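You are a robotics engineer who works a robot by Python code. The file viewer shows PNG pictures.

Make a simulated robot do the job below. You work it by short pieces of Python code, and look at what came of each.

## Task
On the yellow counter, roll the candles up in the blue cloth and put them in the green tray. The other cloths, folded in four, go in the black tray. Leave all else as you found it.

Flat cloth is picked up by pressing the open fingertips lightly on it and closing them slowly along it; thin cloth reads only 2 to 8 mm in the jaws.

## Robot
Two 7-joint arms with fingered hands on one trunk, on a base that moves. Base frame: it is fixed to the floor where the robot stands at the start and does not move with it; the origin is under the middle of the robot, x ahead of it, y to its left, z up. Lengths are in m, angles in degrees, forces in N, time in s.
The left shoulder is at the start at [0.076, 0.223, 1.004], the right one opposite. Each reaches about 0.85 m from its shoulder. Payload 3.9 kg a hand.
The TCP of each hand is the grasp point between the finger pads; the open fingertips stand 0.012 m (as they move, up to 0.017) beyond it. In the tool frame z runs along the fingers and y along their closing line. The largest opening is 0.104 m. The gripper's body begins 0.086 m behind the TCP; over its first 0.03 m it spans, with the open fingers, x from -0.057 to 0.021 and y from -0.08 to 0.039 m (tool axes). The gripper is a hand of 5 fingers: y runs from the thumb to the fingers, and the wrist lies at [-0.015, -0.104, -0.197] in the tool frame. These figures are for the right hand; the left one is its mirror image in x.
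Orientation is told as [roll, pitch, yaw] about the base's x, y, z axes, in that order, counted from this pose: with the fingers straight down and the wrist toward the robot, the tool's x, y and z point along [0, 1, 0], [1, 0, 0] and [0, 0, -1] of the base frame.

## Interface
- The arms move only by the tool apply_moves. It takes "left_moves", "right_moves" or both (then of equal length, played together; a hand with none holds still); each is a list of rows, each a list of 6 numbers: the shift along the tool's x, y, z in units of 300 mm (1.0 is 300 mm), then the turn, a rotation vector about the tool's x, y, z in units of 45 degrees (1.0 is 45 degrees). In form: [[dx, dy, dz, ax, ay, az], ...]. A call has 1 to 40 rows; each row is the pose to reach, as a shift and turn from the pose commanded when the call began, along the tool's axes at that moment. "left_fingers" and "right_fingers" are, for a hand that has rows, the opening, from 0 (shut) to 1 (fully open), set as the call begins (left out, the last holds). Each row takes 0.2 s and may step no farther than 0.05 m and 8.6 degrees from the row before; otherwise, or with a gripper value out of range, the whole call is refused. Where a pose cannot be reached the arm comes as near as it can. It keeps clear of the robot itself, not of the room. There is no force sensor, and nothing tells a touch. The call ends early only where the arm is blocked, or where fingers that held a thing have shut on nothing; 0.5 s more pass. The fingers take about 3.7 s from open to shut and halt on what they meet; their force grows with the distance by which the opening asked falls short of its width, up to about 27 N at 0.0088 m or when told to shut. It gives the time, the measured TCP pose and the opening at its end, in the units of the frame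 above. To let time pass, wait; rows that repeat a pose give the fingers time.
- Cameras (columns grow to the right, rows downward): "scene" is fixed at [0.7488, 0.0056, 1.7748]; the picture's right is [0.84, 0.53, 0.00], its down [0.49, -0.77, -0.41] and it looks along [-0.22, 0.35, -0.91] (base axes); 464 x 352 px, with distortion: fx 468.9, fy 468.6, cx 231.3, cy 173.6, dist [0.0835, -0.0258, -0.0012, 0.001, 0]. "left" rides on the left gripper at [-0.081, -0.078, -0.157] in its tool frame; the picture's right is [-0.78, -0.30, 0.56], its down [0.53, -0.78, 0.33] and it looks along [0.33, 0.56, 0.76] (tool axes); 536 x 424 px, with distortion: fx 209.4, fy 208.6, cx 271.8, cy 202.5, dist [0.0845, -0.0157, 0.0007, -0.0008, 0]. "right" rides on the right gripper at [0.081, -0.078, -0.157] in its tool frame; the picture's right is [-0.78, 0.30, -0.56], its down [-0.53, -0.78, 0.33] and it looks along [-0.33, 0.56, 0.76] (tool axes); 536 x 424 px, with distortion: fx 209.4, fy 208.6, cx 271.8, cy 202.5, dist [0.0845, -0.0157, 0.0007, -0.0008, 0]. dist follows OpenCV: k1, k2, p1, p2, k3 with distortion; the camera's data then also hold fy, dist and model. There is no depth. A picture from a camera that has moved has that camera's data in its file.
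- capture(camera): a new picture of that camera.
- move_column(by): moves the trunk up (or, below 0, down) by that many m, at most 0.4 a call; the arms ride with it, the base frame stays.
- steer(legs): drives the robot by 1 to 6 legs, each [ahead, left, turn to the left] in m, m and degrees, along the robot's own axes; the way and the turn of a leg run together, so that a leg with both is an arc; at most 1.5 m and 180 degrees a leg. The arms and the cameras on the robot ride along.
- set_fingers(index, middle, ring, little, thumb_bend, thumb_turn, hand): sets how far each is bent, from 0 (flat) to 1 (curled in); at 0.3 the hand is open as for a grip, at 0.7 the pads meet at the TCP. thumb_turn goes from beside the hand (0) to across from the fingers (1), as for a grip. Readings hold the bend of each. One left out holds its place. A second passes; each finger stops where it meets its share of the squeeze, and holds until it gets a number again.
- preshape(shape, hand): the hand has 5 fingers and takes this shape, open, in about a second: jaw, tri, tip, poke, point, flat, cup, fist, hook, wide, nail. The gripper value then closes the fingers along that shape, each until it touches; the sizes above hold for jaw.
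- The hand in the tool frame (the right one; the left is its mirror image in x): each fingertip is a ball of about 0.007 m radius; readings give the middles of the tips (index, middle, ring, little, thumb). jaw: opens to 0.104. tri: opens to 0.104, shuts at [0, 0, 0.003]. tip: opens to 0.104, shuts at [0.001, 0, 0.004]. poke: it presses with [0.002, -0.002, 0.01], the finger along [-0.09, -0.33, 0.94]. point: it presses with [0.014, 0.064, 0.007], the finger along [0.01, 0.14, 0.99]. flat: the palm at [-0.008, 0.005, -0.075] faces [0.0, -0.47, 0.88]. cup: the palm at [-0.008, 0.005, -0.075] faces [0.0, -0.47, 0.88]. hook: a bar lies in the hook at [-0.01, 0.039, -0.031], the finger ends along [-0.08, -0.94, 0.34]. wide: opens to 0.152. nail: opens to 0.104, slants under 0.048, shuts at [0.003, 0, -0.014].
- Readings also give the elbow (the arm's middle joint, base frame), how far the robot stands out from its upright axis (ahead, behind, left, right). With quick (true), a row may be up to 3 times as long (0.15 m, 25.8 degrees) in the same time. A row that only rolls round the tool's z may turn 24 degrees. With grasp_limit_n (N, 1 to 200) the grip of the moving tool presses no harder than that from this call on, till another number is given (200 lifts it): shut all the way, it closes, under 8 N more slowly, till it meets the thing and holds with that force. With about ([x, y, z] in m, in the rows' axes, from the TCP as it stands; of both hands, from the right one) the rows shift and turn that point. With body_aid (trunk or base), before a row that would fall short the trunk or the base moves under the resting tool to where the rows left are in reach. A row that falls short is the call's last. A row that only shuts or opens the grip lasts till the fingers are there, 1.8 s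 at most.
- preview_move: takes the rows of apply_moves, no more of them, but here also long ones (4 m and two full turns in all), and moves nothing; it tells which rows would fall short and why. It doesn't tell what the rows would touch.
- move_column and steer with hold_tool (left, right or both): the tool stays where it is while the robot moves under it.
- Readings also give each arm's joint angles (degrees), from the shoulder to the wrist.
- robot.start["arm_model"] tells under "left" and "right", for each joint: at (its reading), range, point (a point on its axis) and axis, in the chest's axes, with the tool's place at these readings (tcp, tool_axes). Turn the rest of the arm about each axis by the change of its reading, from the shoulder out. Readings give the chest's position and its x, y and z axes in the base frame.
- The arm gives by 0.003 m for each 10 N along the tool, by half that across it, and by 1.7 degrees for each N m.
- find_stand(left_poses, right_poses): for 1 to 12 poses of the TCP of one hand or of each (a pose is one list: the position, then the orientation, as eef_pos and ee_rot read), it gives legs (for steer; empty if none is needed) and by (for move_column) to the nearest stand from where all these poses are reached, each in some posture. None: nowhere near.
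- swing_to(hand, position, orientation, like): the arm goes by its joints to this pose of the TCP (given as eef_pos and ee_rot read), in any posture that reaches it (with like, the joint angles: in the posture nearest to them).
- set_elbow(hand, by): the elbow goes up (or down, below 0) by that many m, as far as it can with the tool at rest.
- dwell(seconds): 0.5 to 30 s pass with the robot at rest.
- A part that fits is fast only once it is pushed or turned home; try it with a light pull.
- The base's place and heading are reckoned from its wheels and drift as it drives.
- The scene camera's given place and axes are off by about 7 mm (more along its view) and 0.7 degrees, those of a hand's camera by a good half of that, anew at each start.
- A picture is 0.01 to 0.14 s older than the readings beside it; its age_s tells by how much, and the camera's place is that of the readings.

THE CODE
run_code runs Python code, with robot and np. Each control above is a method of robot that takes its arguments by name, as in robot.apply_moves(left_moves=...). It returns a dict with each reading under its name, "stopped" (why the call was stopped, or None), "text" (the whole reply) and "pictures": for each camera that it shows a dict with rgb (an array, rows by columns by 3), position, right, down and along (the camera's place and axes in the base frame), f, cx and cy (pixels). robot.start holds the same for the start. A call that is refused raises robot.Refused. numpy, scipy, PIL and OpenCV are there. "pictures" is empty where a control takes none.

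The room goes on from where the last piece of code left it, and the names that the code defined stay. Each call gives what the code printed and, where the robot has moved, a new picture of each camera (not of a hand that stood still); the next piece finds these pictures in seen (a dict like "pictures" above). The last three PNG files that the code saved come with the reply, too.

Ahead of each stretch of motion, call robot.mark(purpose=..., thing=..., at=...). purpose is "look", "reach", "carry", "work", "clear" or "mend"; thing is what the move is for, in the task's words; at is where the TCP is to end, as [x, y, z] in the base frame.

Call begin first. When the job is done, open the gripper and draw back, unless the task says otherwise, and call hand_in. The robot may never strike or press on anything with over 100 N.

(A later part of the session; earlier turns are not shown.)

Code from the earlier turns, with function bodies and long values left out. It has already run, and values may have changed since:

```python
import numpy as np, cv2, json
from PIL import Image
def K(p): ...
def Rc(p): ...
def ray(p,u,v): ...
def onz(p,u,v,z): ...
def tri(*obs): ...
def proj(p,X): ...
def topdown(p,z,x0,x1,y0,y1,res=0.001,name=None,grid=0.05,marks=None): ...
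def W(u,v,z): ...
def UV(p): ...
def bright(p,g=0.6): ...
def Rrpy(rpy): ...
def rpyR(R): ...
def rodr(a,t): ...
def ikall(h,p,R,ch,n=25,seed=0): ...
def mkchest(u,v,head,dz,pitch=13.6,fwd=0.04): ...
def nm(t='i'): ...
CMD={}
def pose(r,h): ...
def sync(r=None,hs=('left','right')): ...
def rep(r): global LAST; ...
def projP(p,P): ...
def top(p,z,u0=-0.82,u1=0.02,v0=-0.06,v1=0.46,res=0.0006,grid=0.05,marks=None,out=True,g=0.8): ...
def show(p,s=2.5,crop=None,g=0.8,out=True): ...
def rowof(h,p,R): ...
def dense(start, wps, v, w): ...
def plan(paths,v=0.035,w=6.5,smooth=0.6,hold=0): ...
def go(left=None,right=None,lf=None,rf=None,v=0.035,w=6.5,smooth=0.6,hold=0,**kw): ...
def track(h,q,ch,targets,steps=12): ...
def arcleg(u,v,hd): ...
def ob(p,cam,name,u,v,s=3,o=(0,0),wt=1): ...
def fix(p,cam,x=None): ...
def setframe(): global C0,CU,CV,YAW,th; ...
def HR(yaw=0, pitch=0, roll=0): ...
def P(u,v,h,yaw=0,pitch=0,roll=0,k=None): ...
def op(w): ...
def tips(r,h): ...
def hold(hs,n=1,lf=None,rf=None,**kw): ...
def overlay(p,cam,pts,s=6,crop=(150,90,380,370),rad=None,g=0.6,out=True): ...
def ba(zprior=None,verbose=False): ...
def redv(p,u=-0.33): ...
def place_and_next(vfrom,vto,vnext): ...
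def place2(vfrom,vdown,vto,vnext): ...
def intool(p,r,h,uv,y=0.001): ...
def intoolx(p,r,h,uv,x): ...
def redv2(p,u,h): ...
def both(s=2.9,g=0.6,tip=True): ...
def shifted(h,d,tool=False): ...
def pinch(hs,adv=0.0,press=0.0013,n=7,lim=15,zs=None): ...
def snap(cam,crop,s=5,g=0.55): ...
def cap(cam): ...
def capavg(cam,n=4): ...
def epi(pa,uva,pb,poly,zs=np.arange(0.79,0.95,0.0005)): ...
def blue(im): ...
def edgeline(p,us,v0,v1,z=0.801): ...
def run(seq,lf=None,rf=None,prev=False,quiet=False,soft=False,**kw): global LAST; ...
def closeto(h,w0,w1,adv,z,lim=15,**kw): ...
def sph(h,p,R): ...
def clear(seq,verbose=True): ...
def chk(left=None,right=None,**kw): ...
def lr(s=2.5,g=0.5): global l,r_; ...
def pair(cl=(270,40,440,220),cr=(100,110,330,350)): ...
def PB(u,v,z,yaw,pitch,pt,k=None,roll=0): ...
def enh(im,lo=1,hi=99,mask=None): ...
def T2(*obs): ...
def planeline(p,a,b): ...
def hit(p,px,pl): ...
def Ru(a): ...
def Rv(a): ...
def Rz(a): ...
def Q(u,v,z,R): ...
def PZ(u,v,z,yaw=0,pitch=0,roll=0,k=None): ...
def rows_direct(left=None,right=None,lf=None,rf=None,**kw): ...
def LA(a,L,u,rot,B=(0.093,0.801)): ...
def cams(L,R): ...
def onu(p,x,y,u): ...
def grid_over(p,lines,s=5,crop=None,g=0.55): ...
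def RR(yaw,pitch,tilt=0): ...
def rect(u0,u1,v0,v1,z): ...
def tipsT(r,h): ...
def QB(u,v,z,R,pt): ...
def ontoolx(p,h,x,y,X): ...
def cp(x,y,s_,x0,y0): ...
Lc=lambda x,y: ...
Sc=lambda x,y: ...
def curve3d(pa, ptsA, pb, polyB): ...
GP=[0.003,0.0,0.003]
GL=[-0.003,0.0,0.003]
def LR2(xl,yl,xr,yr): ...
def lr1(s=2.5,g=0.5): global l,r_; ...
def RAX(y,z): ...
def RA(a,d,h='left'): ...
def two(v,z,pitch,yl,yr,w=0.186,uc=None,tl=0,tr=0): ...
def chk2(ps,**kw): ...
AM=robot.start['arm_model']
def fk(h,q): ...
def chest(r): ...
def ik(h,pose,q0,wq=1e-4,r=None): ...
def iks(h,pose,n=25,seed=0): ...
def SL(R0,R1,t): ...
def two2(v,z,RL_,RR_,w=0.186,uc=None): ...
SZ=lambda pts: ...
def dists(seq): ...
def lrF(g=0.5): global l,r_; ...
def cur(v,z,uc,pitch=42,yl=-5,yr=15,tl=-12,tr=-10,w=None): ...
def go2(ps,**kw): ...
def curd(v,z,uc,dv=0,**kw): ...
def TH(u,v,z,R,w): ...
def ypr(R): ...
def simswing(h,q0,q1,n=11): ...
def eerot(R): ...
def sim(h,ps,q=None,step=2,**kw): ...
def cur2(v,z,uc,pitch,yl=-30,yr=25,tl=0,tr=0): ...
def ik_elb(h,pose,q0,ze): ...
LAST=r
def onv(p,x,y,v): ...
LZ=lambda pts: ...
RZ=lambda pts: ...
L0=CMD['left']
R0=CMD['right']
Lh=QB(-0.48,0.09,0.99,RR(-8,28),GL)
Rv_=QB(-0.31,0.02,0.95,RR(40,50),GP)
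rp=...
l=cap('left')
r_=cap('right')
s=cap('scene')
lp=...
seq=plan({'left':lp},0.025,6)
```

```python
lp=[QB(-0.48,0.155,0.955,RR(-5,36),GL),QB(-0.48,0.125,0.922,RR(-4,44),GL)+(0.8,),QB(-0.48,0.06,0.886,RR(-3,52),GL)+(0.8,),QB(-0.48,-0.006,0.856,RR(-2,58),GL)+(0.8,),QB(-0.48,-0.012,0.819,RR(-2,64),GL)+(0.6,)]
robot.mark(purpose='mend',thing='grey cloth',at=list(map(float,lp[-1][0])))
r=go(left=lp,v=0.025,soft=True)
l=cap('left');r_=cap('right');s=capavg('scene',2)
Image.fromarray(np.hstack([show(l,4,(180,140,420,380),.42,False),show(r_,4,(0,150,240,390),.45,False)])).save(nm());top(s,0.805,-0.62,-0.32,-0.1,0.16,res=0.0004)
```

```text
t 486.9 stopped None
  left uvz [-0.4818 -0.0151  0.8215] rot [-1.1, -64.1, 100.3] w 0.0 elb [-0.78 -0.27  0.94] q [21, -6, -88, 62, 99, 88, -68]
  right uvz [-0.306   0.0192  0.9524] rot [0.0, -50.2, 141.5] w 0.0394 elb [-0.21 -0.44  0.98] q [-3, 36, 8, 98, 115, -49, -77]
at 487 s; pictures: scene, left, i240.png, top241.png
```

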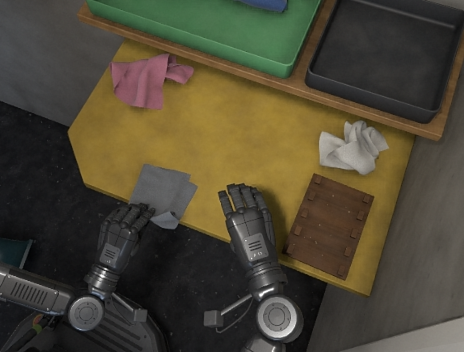

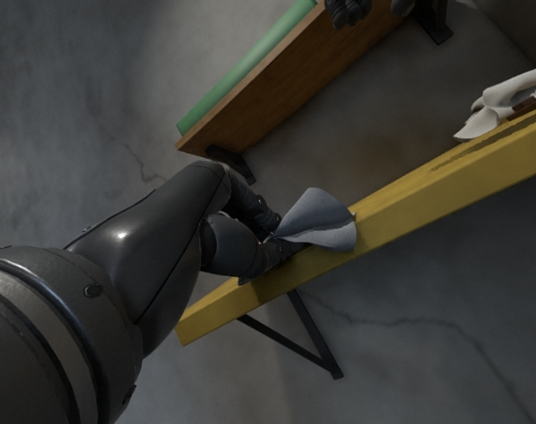

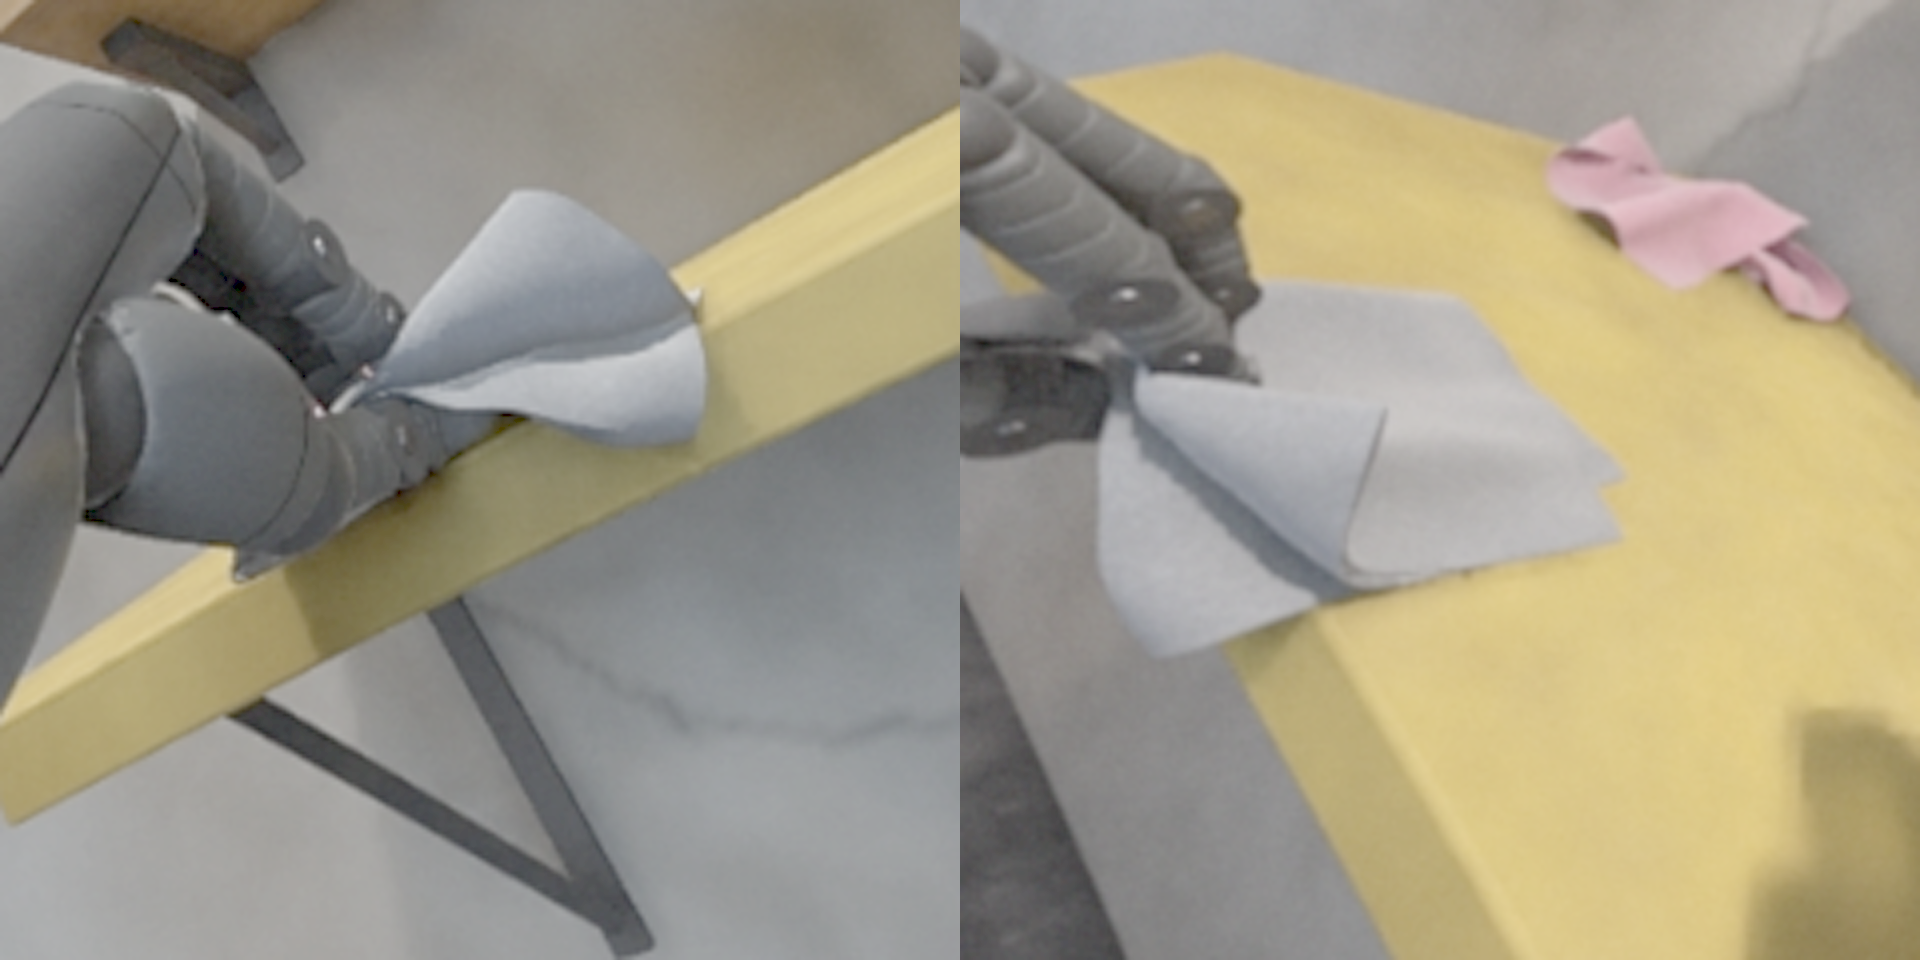

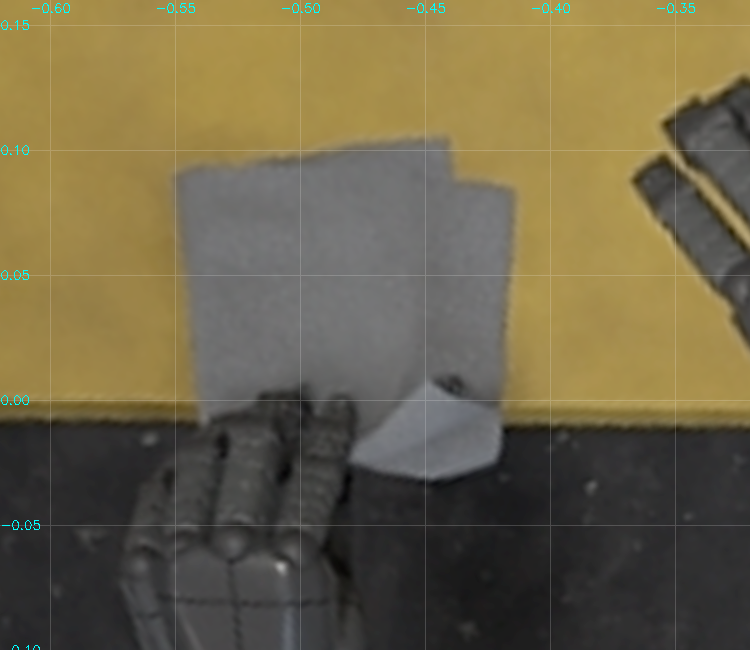

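```python
L0=CMD['left'];R0=CMD['right']
Rp=RR(4,62)
Lw=QB(-0.66,0.06,0.95,RR(-45,40),GL)
lp=[L0,shifted('left',(0,-0.002,0.002))+(0.05,),shifted('left',(-0.004,-0.04,0.01))+(0.6,),QB(-0.58,-0.03,0.89,SL(L0[1],Lw[1],0.5),GL),Lw]
rp=[R0,R0,shifted('right',(0,-0.02,-0.02)),QB(-0.34,-0.06,0.86,SL(R0[1],Rp,0.6),GP),TH(-0.44,-0.072,0.765,Rp,0.055)]
seq=plan({'left':lp,'right':rp},0.03,7);clear(seq);sim('left',seq['left'],step=5);sim('right',seq['right'],step=5)
robot.mark(purpose='reach',thing='grey cloth',at=list(map(float,W(-0.455,-0.008,0.81))))
r=run(seq,lf=op(0.03),rf=op(0.055),soft=True)
r_=capavg('right',2);l=cap('left');s=capavg('scene',2)
Image.fromarray(np.hstack([show(r_,5,(130,150,330,330),.42,False),show(l,6,(386,170,536,320),.5,False)])).save(nm())
top(s,0.805,-0.62,-0.32,-0.12,0.16,res=0.0004)
```

```text
clear {}
l [-0.495 -0.05   0.835] [ 19   0 -90  74  98  89 -74] 0.0 [-0.81 -0.28  0.93]
l [-0.605 -0.007  0.908] [ 35  39 -89 118 125  59 -84] 0.0 [-1.02 -0.21  1.02]
l [-0.663  0.061  0.952] [ 55  56 -88 116 147  24 -81] 0.0 [-1.08 -0.19  1.13]
r [-0.309 -0.004  0.927] [ -9  32  11  99 116 -48 -82] 0.0 [-0.22 -0.46  0.96]
r [-0.364 -0.06   0.845] [ -24   -1   17  103  118  -41 -114] 0.0 [-0.41 -0.54  0.93]
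r [-0.441 -0.058  0.798] [ -23  -22   20   92  123  -47 -141] 0.0 [-0.52 -0.51  0.95]
t 491.9 stopped None
  left uvz [-0.6656  0.0594  0.9533] rot [-0.2, -40.3, 56.7] w 0.0304 elb [-1.09 -0.19  1.12] q [54, 56, -87, 117, 147, 24, -82]
  right uvz [-0.4432 -0.0589  0.7984] rot [-0.1, -62.1, 105.7] w 0.0546 elb [-0.46 -0.54  0.94] q [-26, -8, 4, 92, 150, -36, -158]
at 492 s; pictures: scene, right, left, i242.png, top243.png
```

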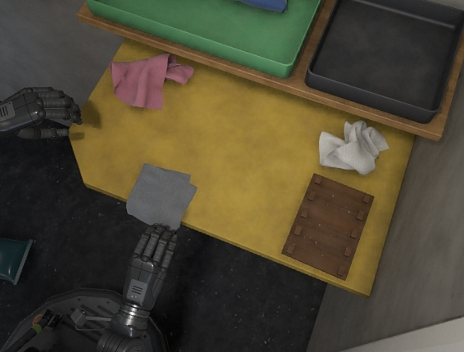

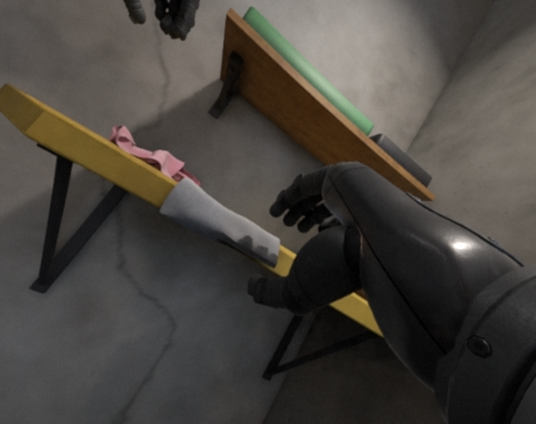

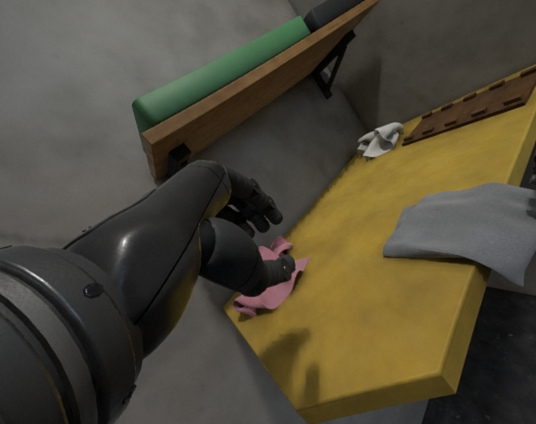

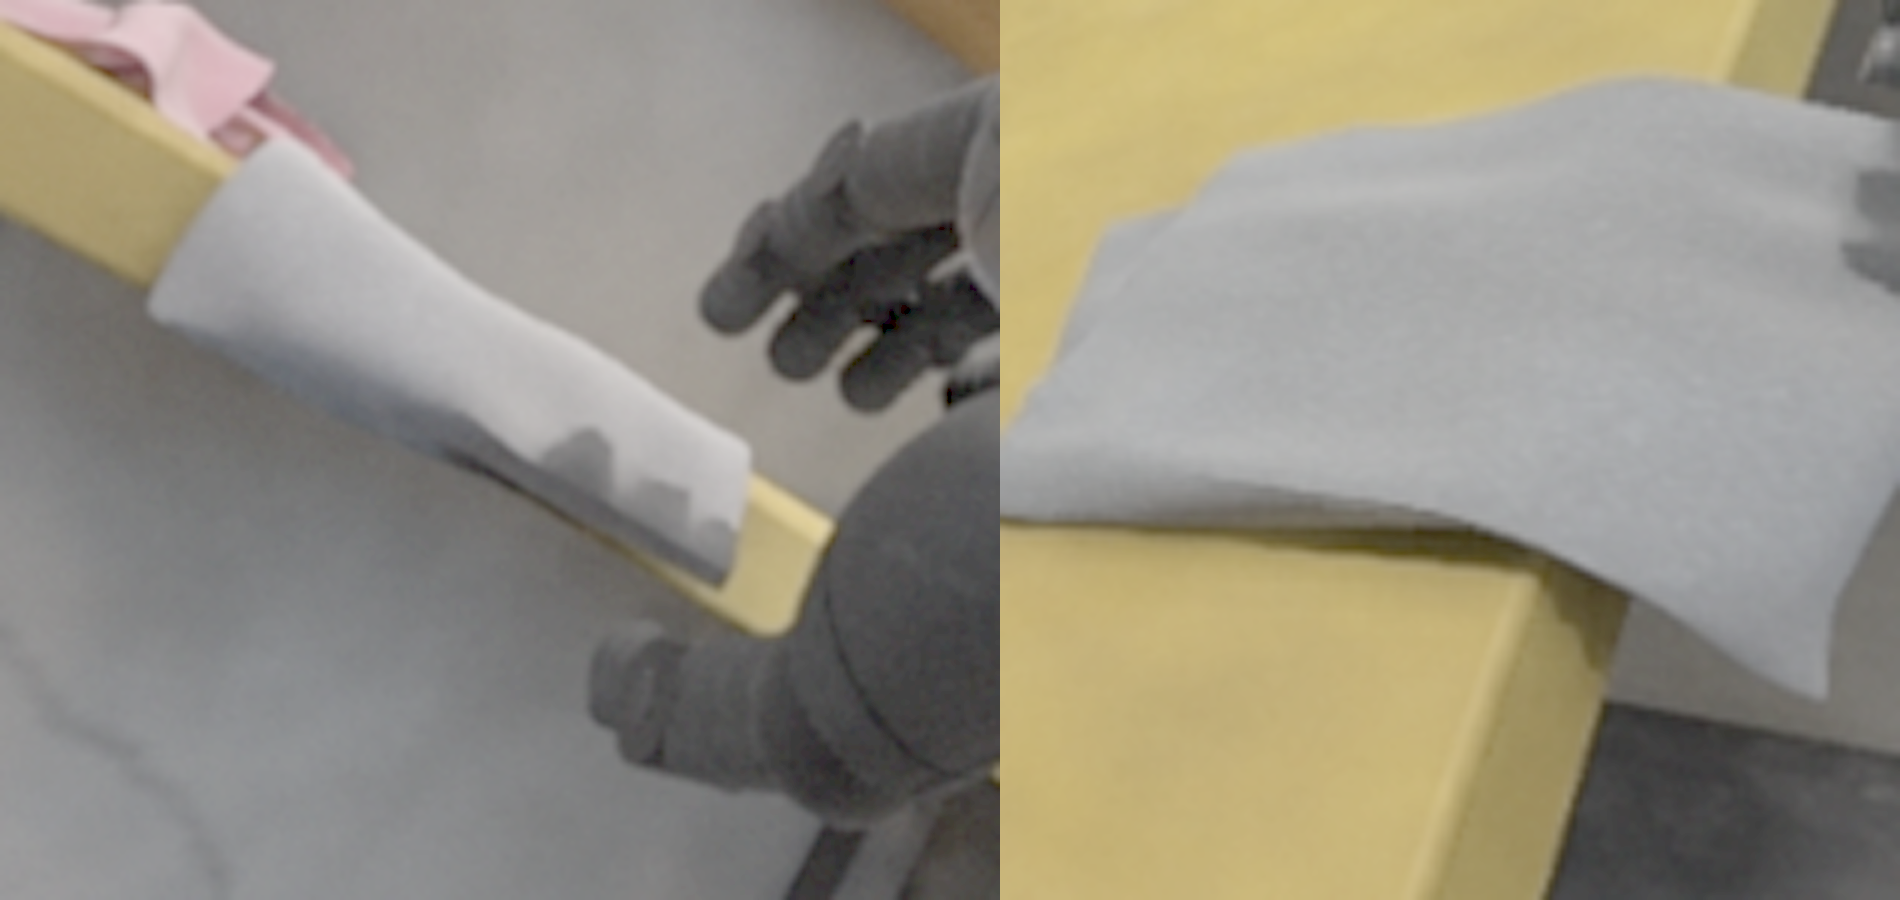

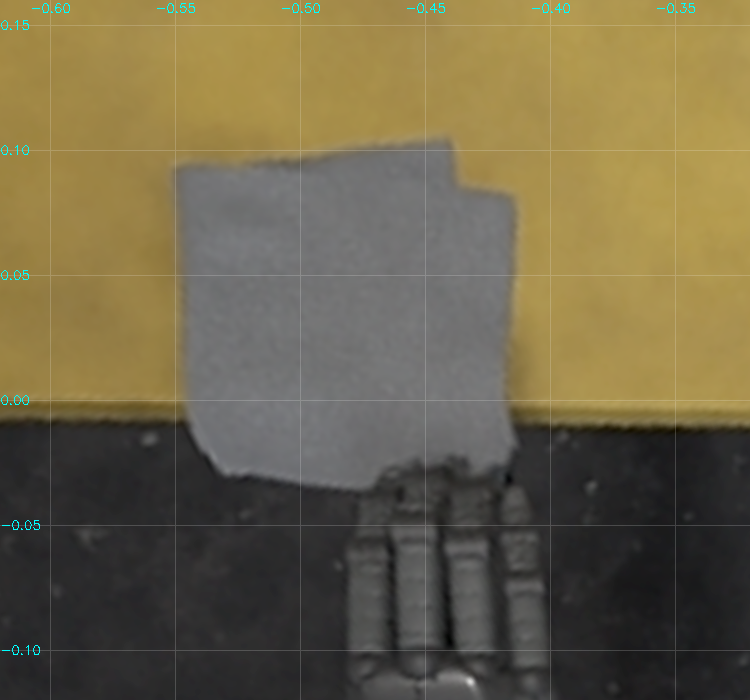

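```python
s=capavg('scene',2)
show(s,2.5)
top(s,0.803,u0=-0.82,u1=0.02,v0=-0.1,v1=0.46,res=0.0008)
lr()
print(GP,GL)
```

```text
[0.003, 0.0, 0.003] [-0.003, 0.0, 0.003]
at 492 s; pictures: im244.png, top245.png, i246.png
```

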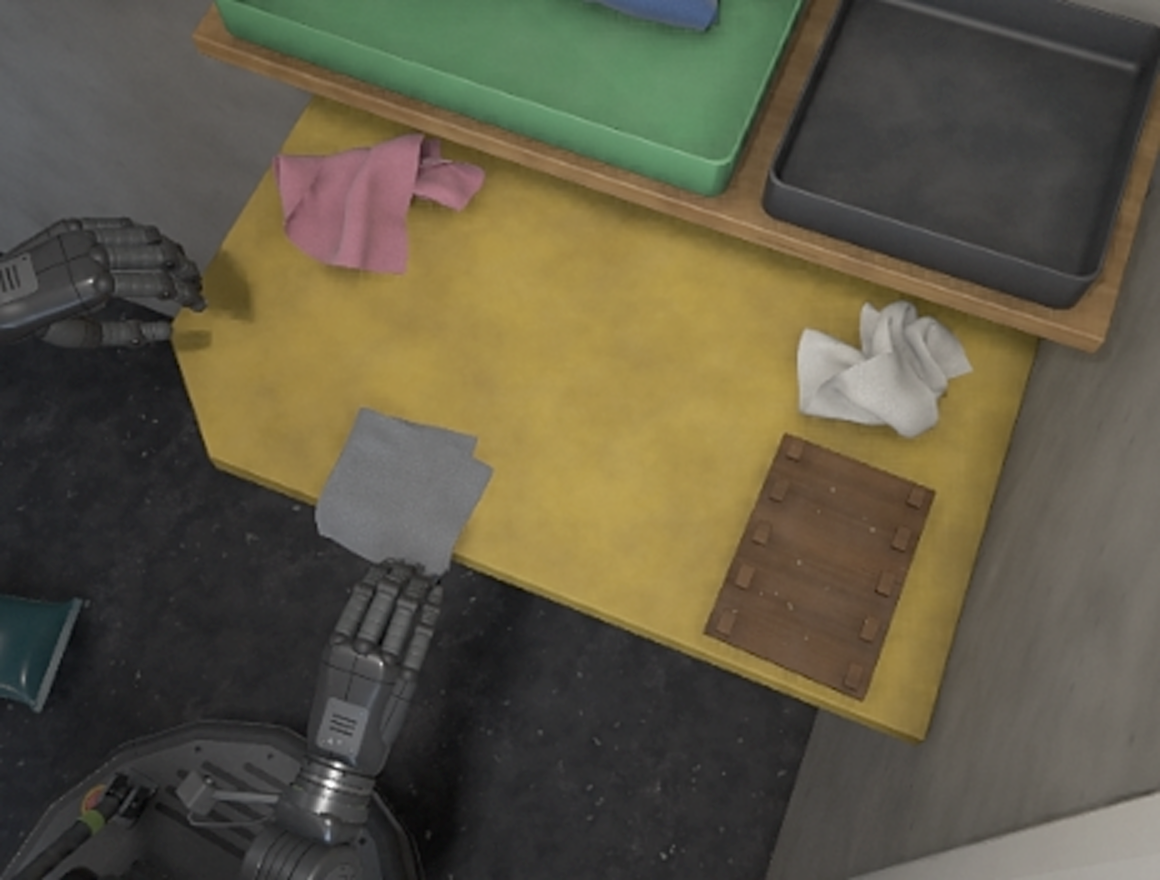

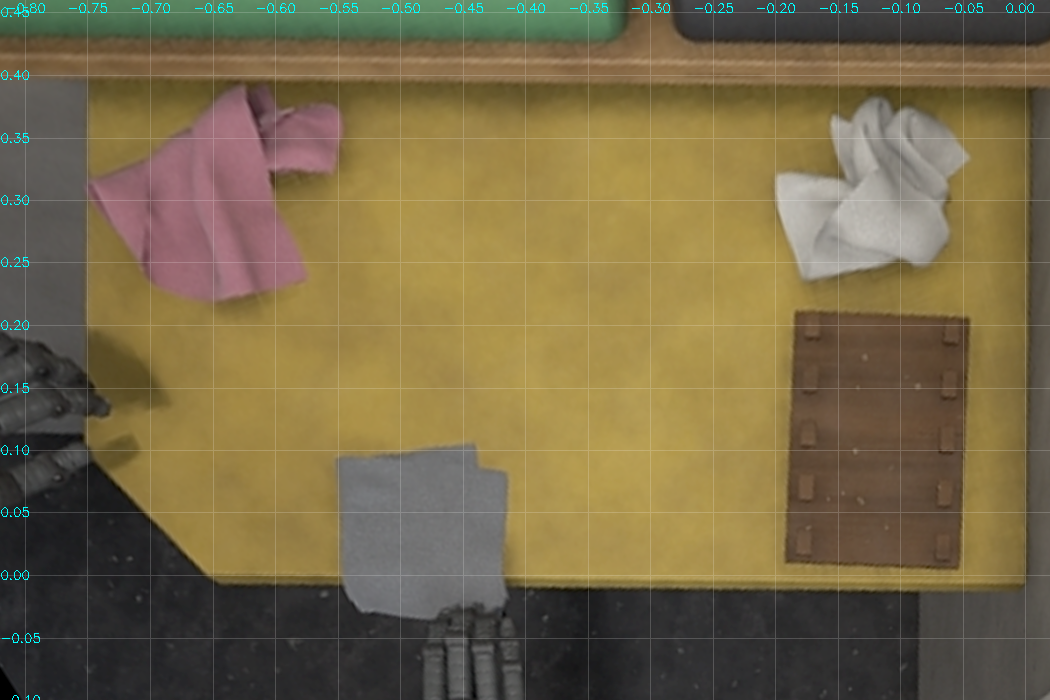

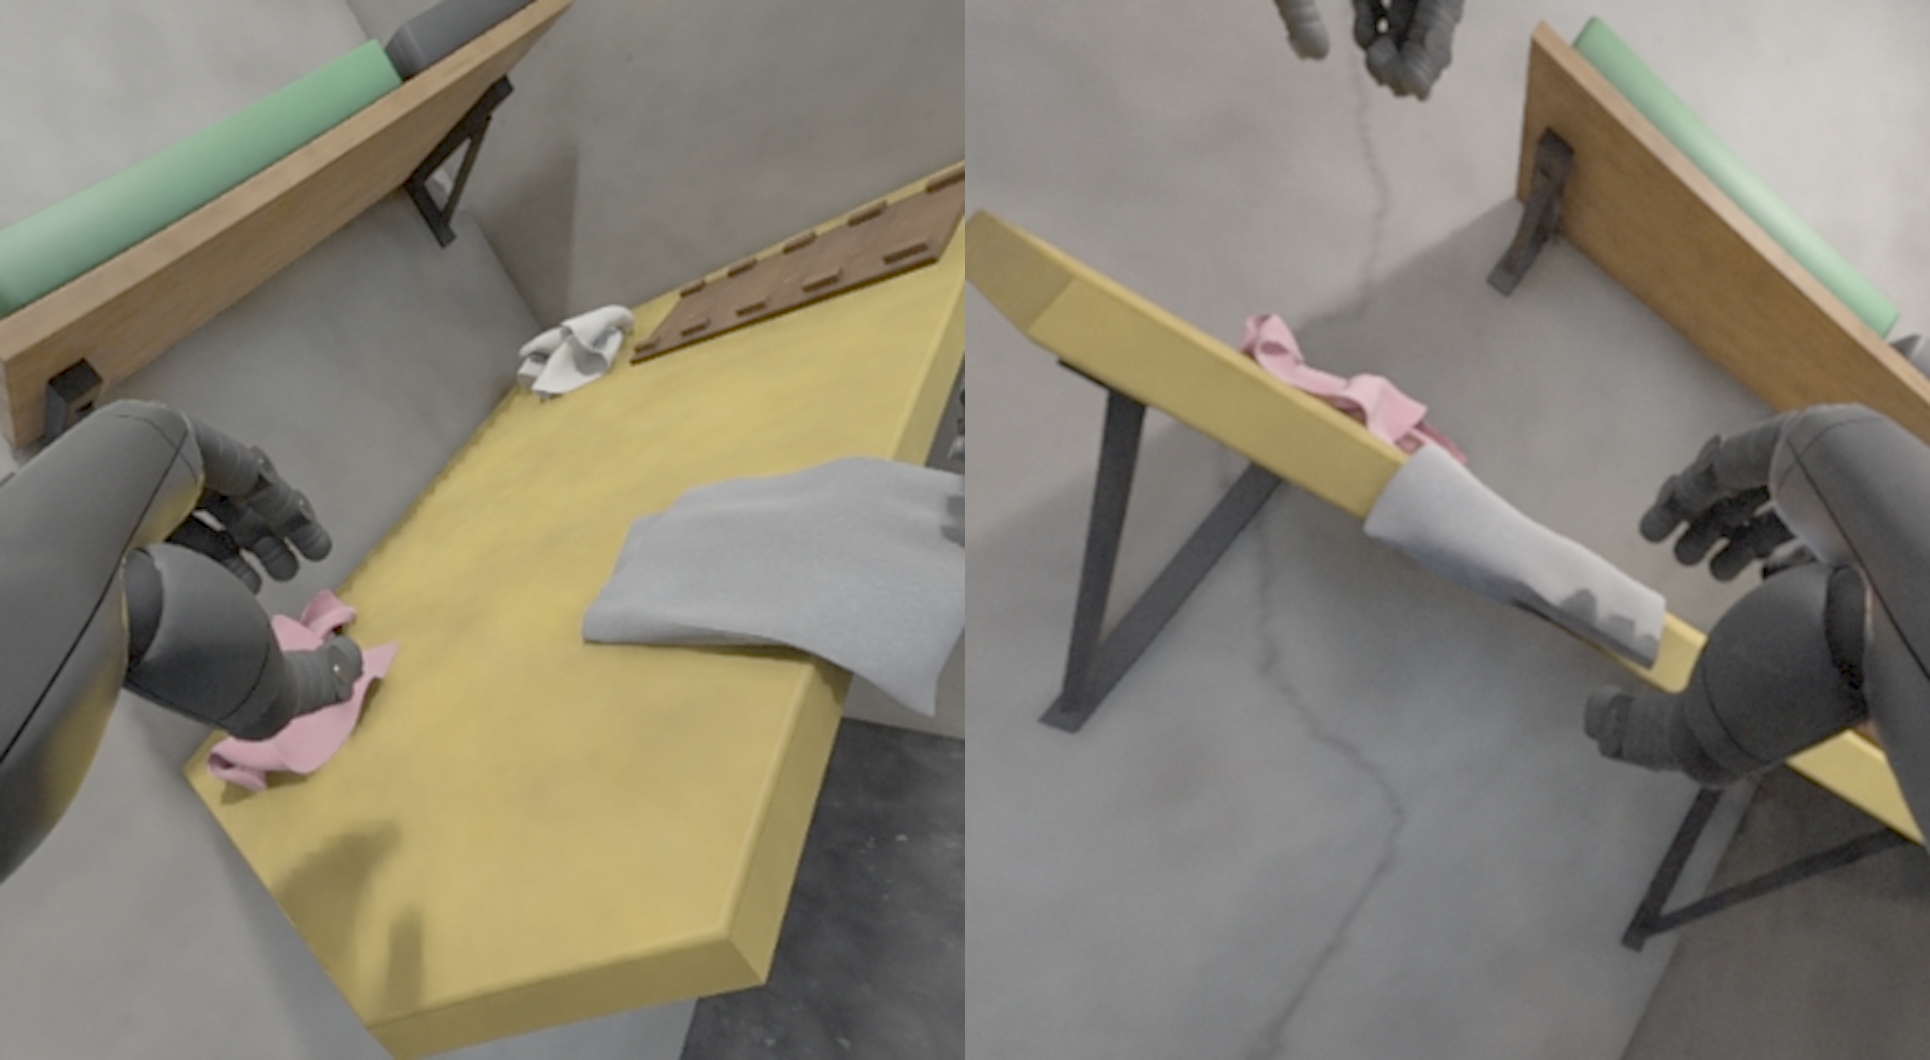

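```python
show(r_,6,(140,160,330,320),0.5)
print(UV(pose(LAST,'right')[0]),[UV(t).round(3) for t in tips(LAST,'right')])
```

```text
[-0.4432 -0.0589  0.7984] [array([-0.451, -0.04 ,  0.827]), array([-0.435, -0.039,  0.827]), array([-0.417, -0.04 ,  0.829]), array([-0.401, -0.049,  0.836]), array([-0.442, -0.073,  0.766])]
at 492 s; pictures: im247.png
```

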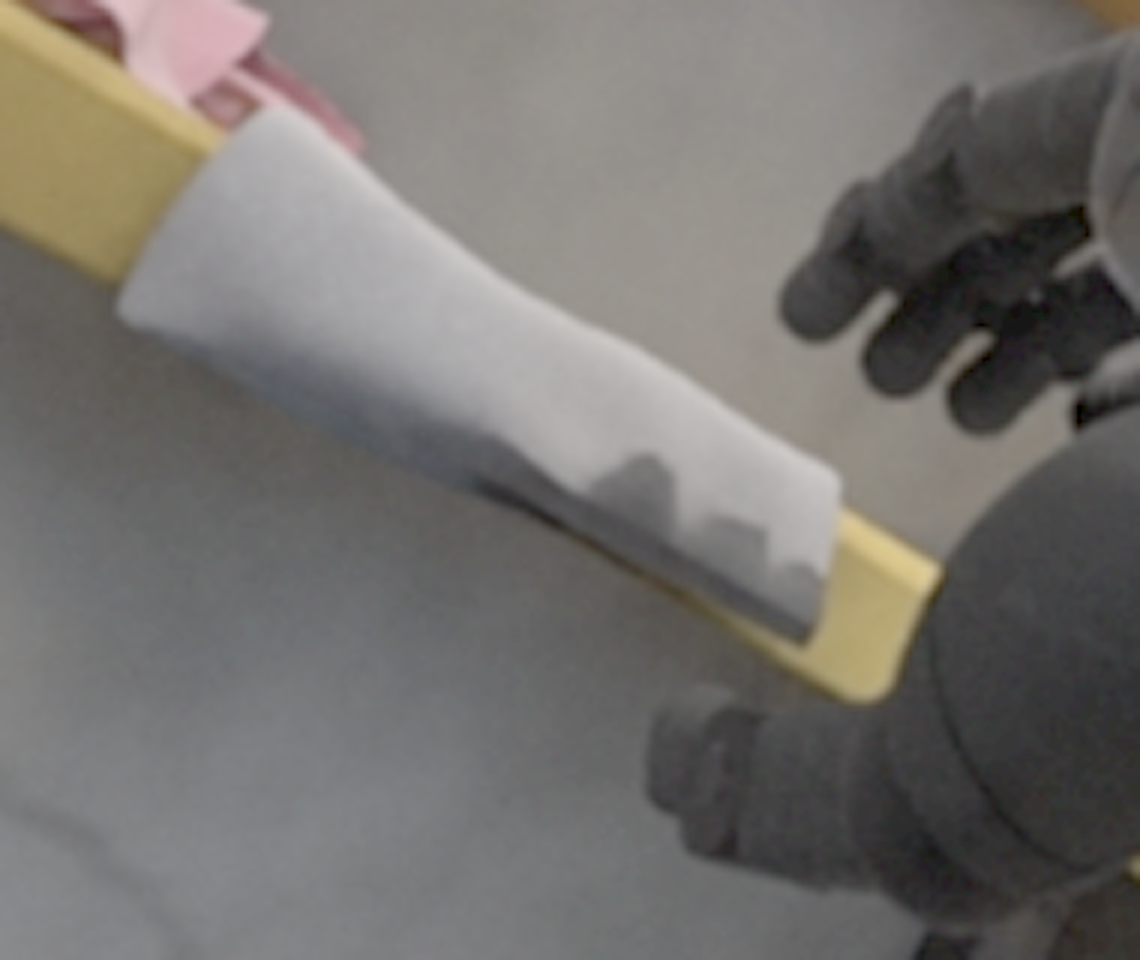

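```python
for (x,y) in [(120,315),(300,410),(480,488),(560,525),(680,575),(805,645),(835,480),(640,360)]:
    X,Y=cp(x,y,6,140,160)
    print((x,y),[onv(r_,X,Y,v) for v in (-0.035,-0.02,-0.005)])
Rp=RR(4,62)
w0=0.055
path=[TH(-0.452,-0.045,0.752,Rp,w0),TH(-0.455,-0.006,0.752,Rp,w0),TH(-0.455,-0.010,0.765,Rp,w0),TH(-0.455,-0.012,0.785,Rp,0.035),TH(-0.455,-0.009,0.797,Rp,0.02)]
sim('right',path,step=1)
for p_,w in zip(path,[w0,w0,w0,0.035,0.02]):
    print(UV(p_[0]).round(3),'thumb',UV(p_[0]+p_[1]@np.array([0,-(w/2+0.008),0.003])).round(3),'index',UV(p_[0]+p_[1]@np.array([0.006,(w/2+0.007),0.003])).round(3))
```

```text
(120, 315) [array([-0.5385, -0.035 ,  0.7705]), array([-0.5403, -0.02  ,  0.7681]), array([-0.5421, -0.005 ,  0.7657])]
(300, 410) [array([-0.5108, -0.035 ,  0.7705]), array([-0.5106, -0.02  ,  0.7682]), array([-0.5103, -0.005 ,  0.7658])]
(480, 488) [array([-0.4817, -0.035 ,  0.7731]), array([-0.4792, -0.02  ,  0.7709]), array([-0.4768, -0.005 ,  0.7687])]
(560, 525) [array([-0.4675, -0.035 ,  0.774 ]), array([-0.4641, -0.02  ,  0.7719]), array([-0.4606, -0.005 ,  0.7698])]
(680, 575) [array([-0.4457, -0.035 ,  0.7764]), array([-0.4407, -0.02  ,  0.7744]), array([-0.4356, -0.005 ,  0.7725])]
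(805, 645) [array([-0.42  , -0.035 ,  0.7765]), array([-0.413 , -0.02  ,  0.7746]), array([-0.4061, -0.005 ,  0.7726])]
(835, 480) [array([-0.4306, -0.035 ,  0.8029]), array([-0.4244, -0.02  ,  0.8029]), array([-0.4182, -0.005 ,  0.8029])]
(640, 360) [array([-0.4708, -0.035 ,  0.803 ]), array([-0.4676, -0.02  ,  0.803 ]), array([-0.4644, -0.005 ,  0.803 ])]
r [-0.453 -0.031  0.785] [ -21   -9    4   86  150  -37 -160] 0.0 [-0.46 -0.51  0.93]
r [-0.456  0.008  0.785] [ -15  -10    4   82  149  -35 -160] 0.0 [-0.46 -0.48  0.92]
r [-0.456  0.004  0.798] [ -16   -9    3   86  149  -32 -159] 0.0 [-0.46 -0.49  0.93]
r [-0.456 -0.003  0.809] [ -18   -9    2   89  149  -31 -158] 0.0 [-0.46 -0.5   0.93]
r [-0.455 -0.003  0.814] [ -19   -9    2   91  149  -30 -158] 0.0 [-0.46 -0.5   0.93]
[-0.453 -0.031  0.785] thumb [-0.452 -0.045  0.752] index [-0.46  -0.013  0.814]
[-0.456  0.008  0.785] thumb [-0.455 -0.006  0.752] index [-0.463  0.026  0.814]
[-0.456  0.004  0.798] thumb [-0.455 -0.01   0.765] index [-0.463  0.022  0.827]
[-0.456 -0.003  0.809] thumb [-0.455 -0.012  0.785] index [-0.463  0.011  0.829]
[-0.455 -0.003  0.814] thumb [-0.455 -0.009  0.797] index [-0.462  0.007  0.828]
at 492 s; pictures: none, as the robot has not moved
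```

```python
robot.mark(purpose='reach',thing='grey cloth',at=list(map(float,W(-0.455,-0.003,0.812))))
w0=0.064
r=go(right=[TH(-0.451,-0.048,0.753,Rp,w0),TH(-0.455,-0.004,0.753,Rp,w0)],rf=op(w0),v=0.018,soft=True,grasp_limit_n=8)
print([UV(t).round(3) for t in tips(r,'right')])
l,r_=cap('left'),cap('right')
show(r_,6,(140,130,330,320),0.5);show(l,4,(336,120,536,320),0.5)
```

```text
t 494.4 stopped None
  left uvz [-0.6653  0.0602  0.9528] rot [-0.2, -40.3, 56.7] w 0.0304 elb [-1.09 -0.19  1.12] q [54, 56, -87, 117, 147, 24, -82]
  right uvz [-0.4568  0.0112  0.7899] rot [0.3, -61.9, 105.4] w 0.0648 elb [-0.43 -0.48  0.92] q [-15, -4, -3, 83, 164, -31, -169]
[array([-0.464,  0.032,  0.821]), array([-0.448,  0.034,  0.822]), array([-0.431,  0.032,  0.825]), array([-0.414,  0.023,  0.831]), array([-0.455, -0.005,  0.753])]
at 494 s; pictures: scene, right, im248.png, im249.png
```

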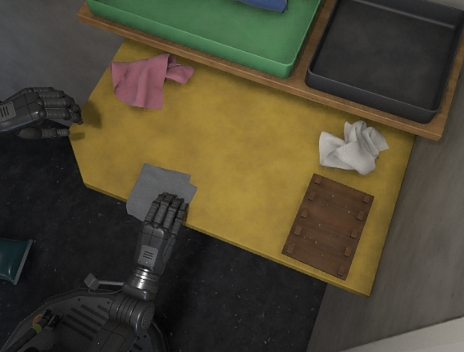

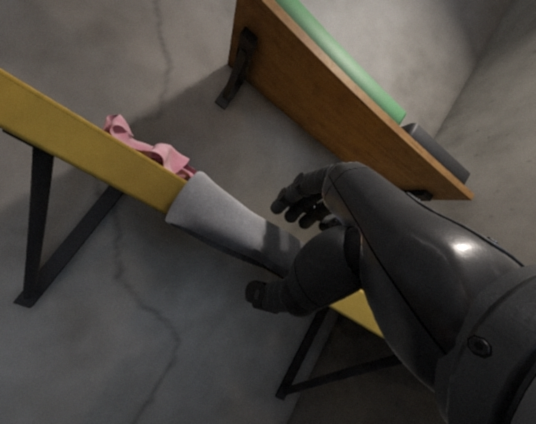

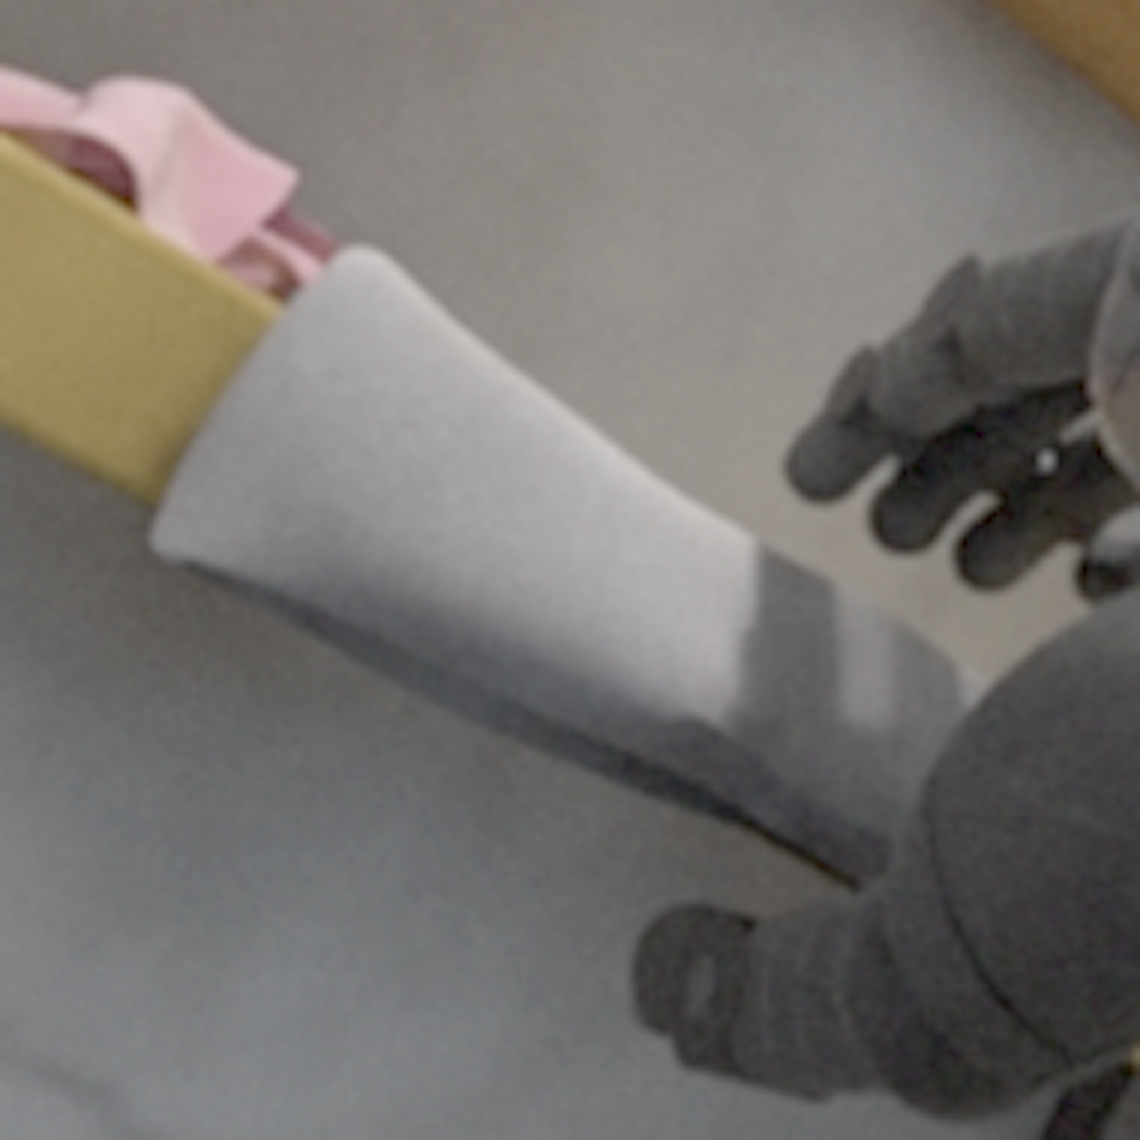

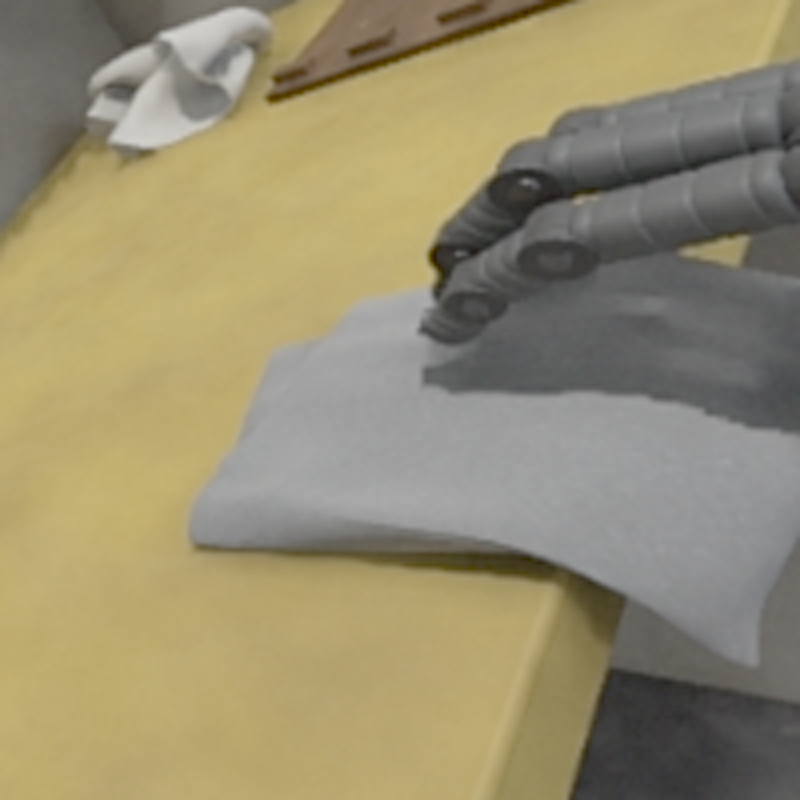

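```python
print(AM['right']['range'])
a=TH(-0.455,-0.012,0.762,Rp,0.064);b=TH(-0.455,-0.0125,0.772,Rp,0.064)
r=run({'right':[TH(-0.455,-0.009,0.757,Rp,0.064),a,b]},soft=True,quiet=True)
c=TH(-0.455,-0.0105,0.799,Rp,0.02)
seq=[(b[0]+(c[0]-b[0])*min(1,(i+1)/6),Rp) for i in range(7)]
r=run({'right':seq},rf=op(0.02),soft=True)
print([UV(t).round(3) for t in tips(r,'right')])
l,r_=cap('left'),cap('right')
show(r_,6,(140,130,330,320),0.5);show(l,4,(336,120,536,320),0.5)
```

```text
[[-66.0, 170.0], [-23.0, 147.0], [-147.0, 147.0], [2.0, 144.0], [-164.0, 164.0], [-115.0, 115.0], [-172.0, 172.0]]
t 497.1 stopped None
  left uvz [-0.6653  0.0601  0.9529] rot [-0.1, -40.4, 56.7] w 0.0304 elb [-1.09 -0.19  1.12] q [54, 56, -87, 117, 147, 24, -82]
  right uvz [-0.456  -0.0047  0.8165] rot [0.2, -61.9, 105.5] w 0.0192 elb [-0.43 -0.51  0.93] q [-19, -4, -4, 92, 162, -27, -167]
[array([-0.463,  0.006,  0.829]), array([-0.446,  0.007,  0.829]), array([-0.43 ,  0.005,  0.831]), array([-0.413, -0.004,  0.839]), array([-0.455, -0.01 ,  0.799])]
at 497 s; pictures: scene, right, im250.png, im251.png
```

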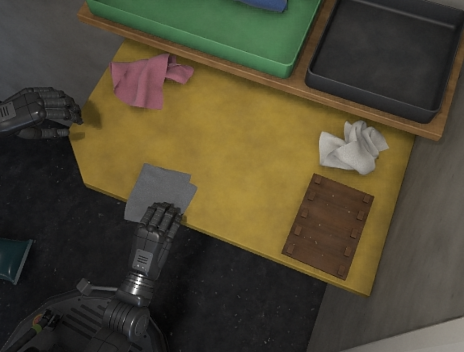

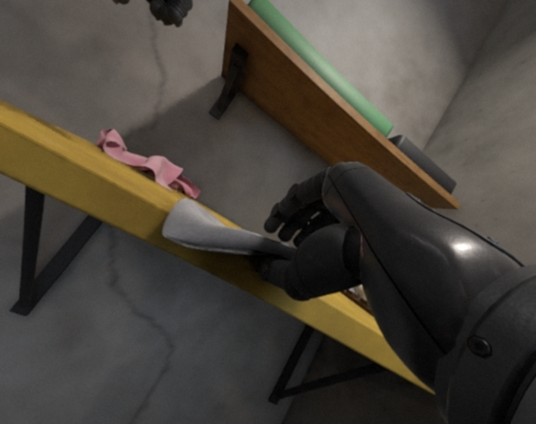

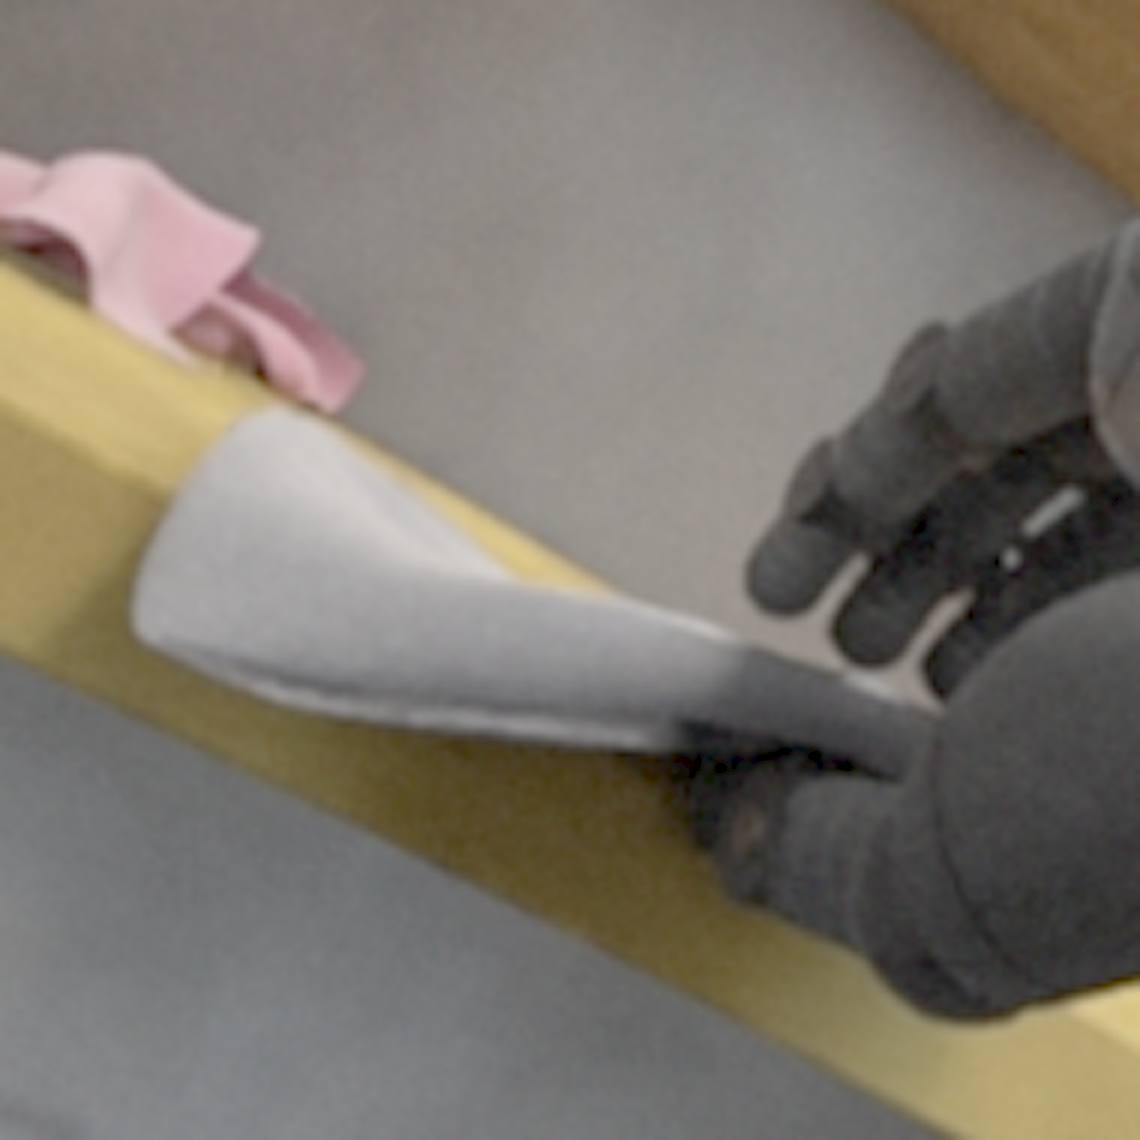

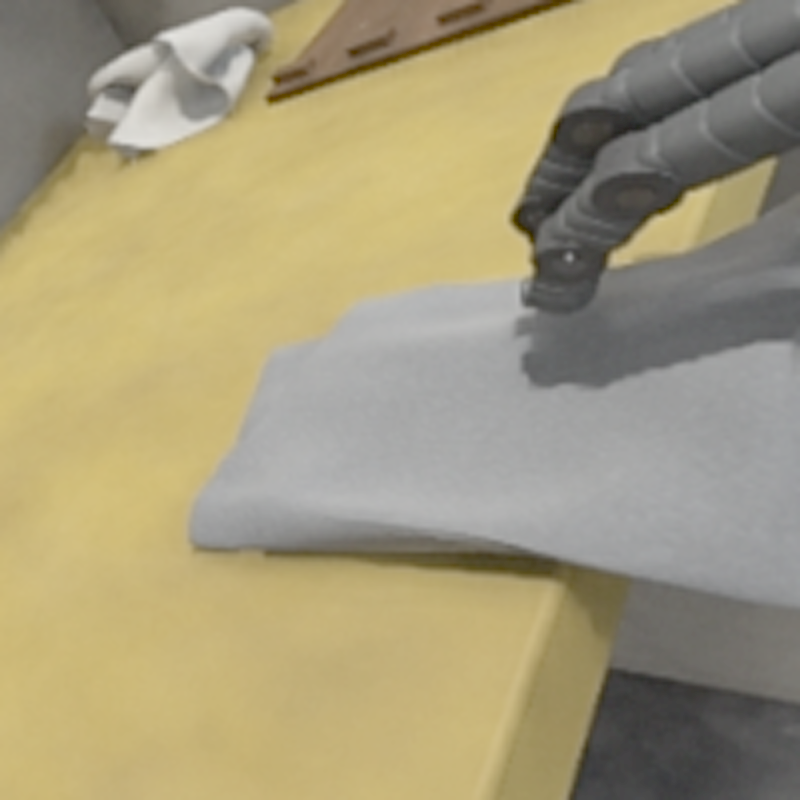

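```python
p0=CMD['right']
p1=shifted('right',(0,0.0005,0.002))
r=run({'right':[p1]*5},rf=0,soft=True,grasp_limit_n=8)
print([UV(t).round(3) for t in tips(r,'right')])
l,r_=cap('left'),cap('right')
show(r_,6,(140,130,330,320),0.5);show(l,4,(336,120,536,320),0.5)
```

```text
t 498.5 stopped None
  left uvz [-0.6653  0.0601  0.9529] rot [-0.1, -40.4, 56.7] w 0.0304 elb [-1.09 -0.19  1.12] q [54, 56, -87, 117, 147, 24, -82]
  right uvz [-0.456  -0.0046  0.8182] rot [0.2, -62.0, 105.4] w 0.0 elb [-0.43 -0.51  0.93] q [-20, -4, -4, 92, 162, -27, -167]
[array([-0.463,  0.001,  0.82 ]), array([-0.445,  0.003,  0.82 ]), array([-0.43 , -0.002,  0.818]), array([-0.412, -0.012,  0.825]), array([-0.455, -0.005,  0.809])]
at 499 s; pictures: scene, right, im252.png, im253.png
```

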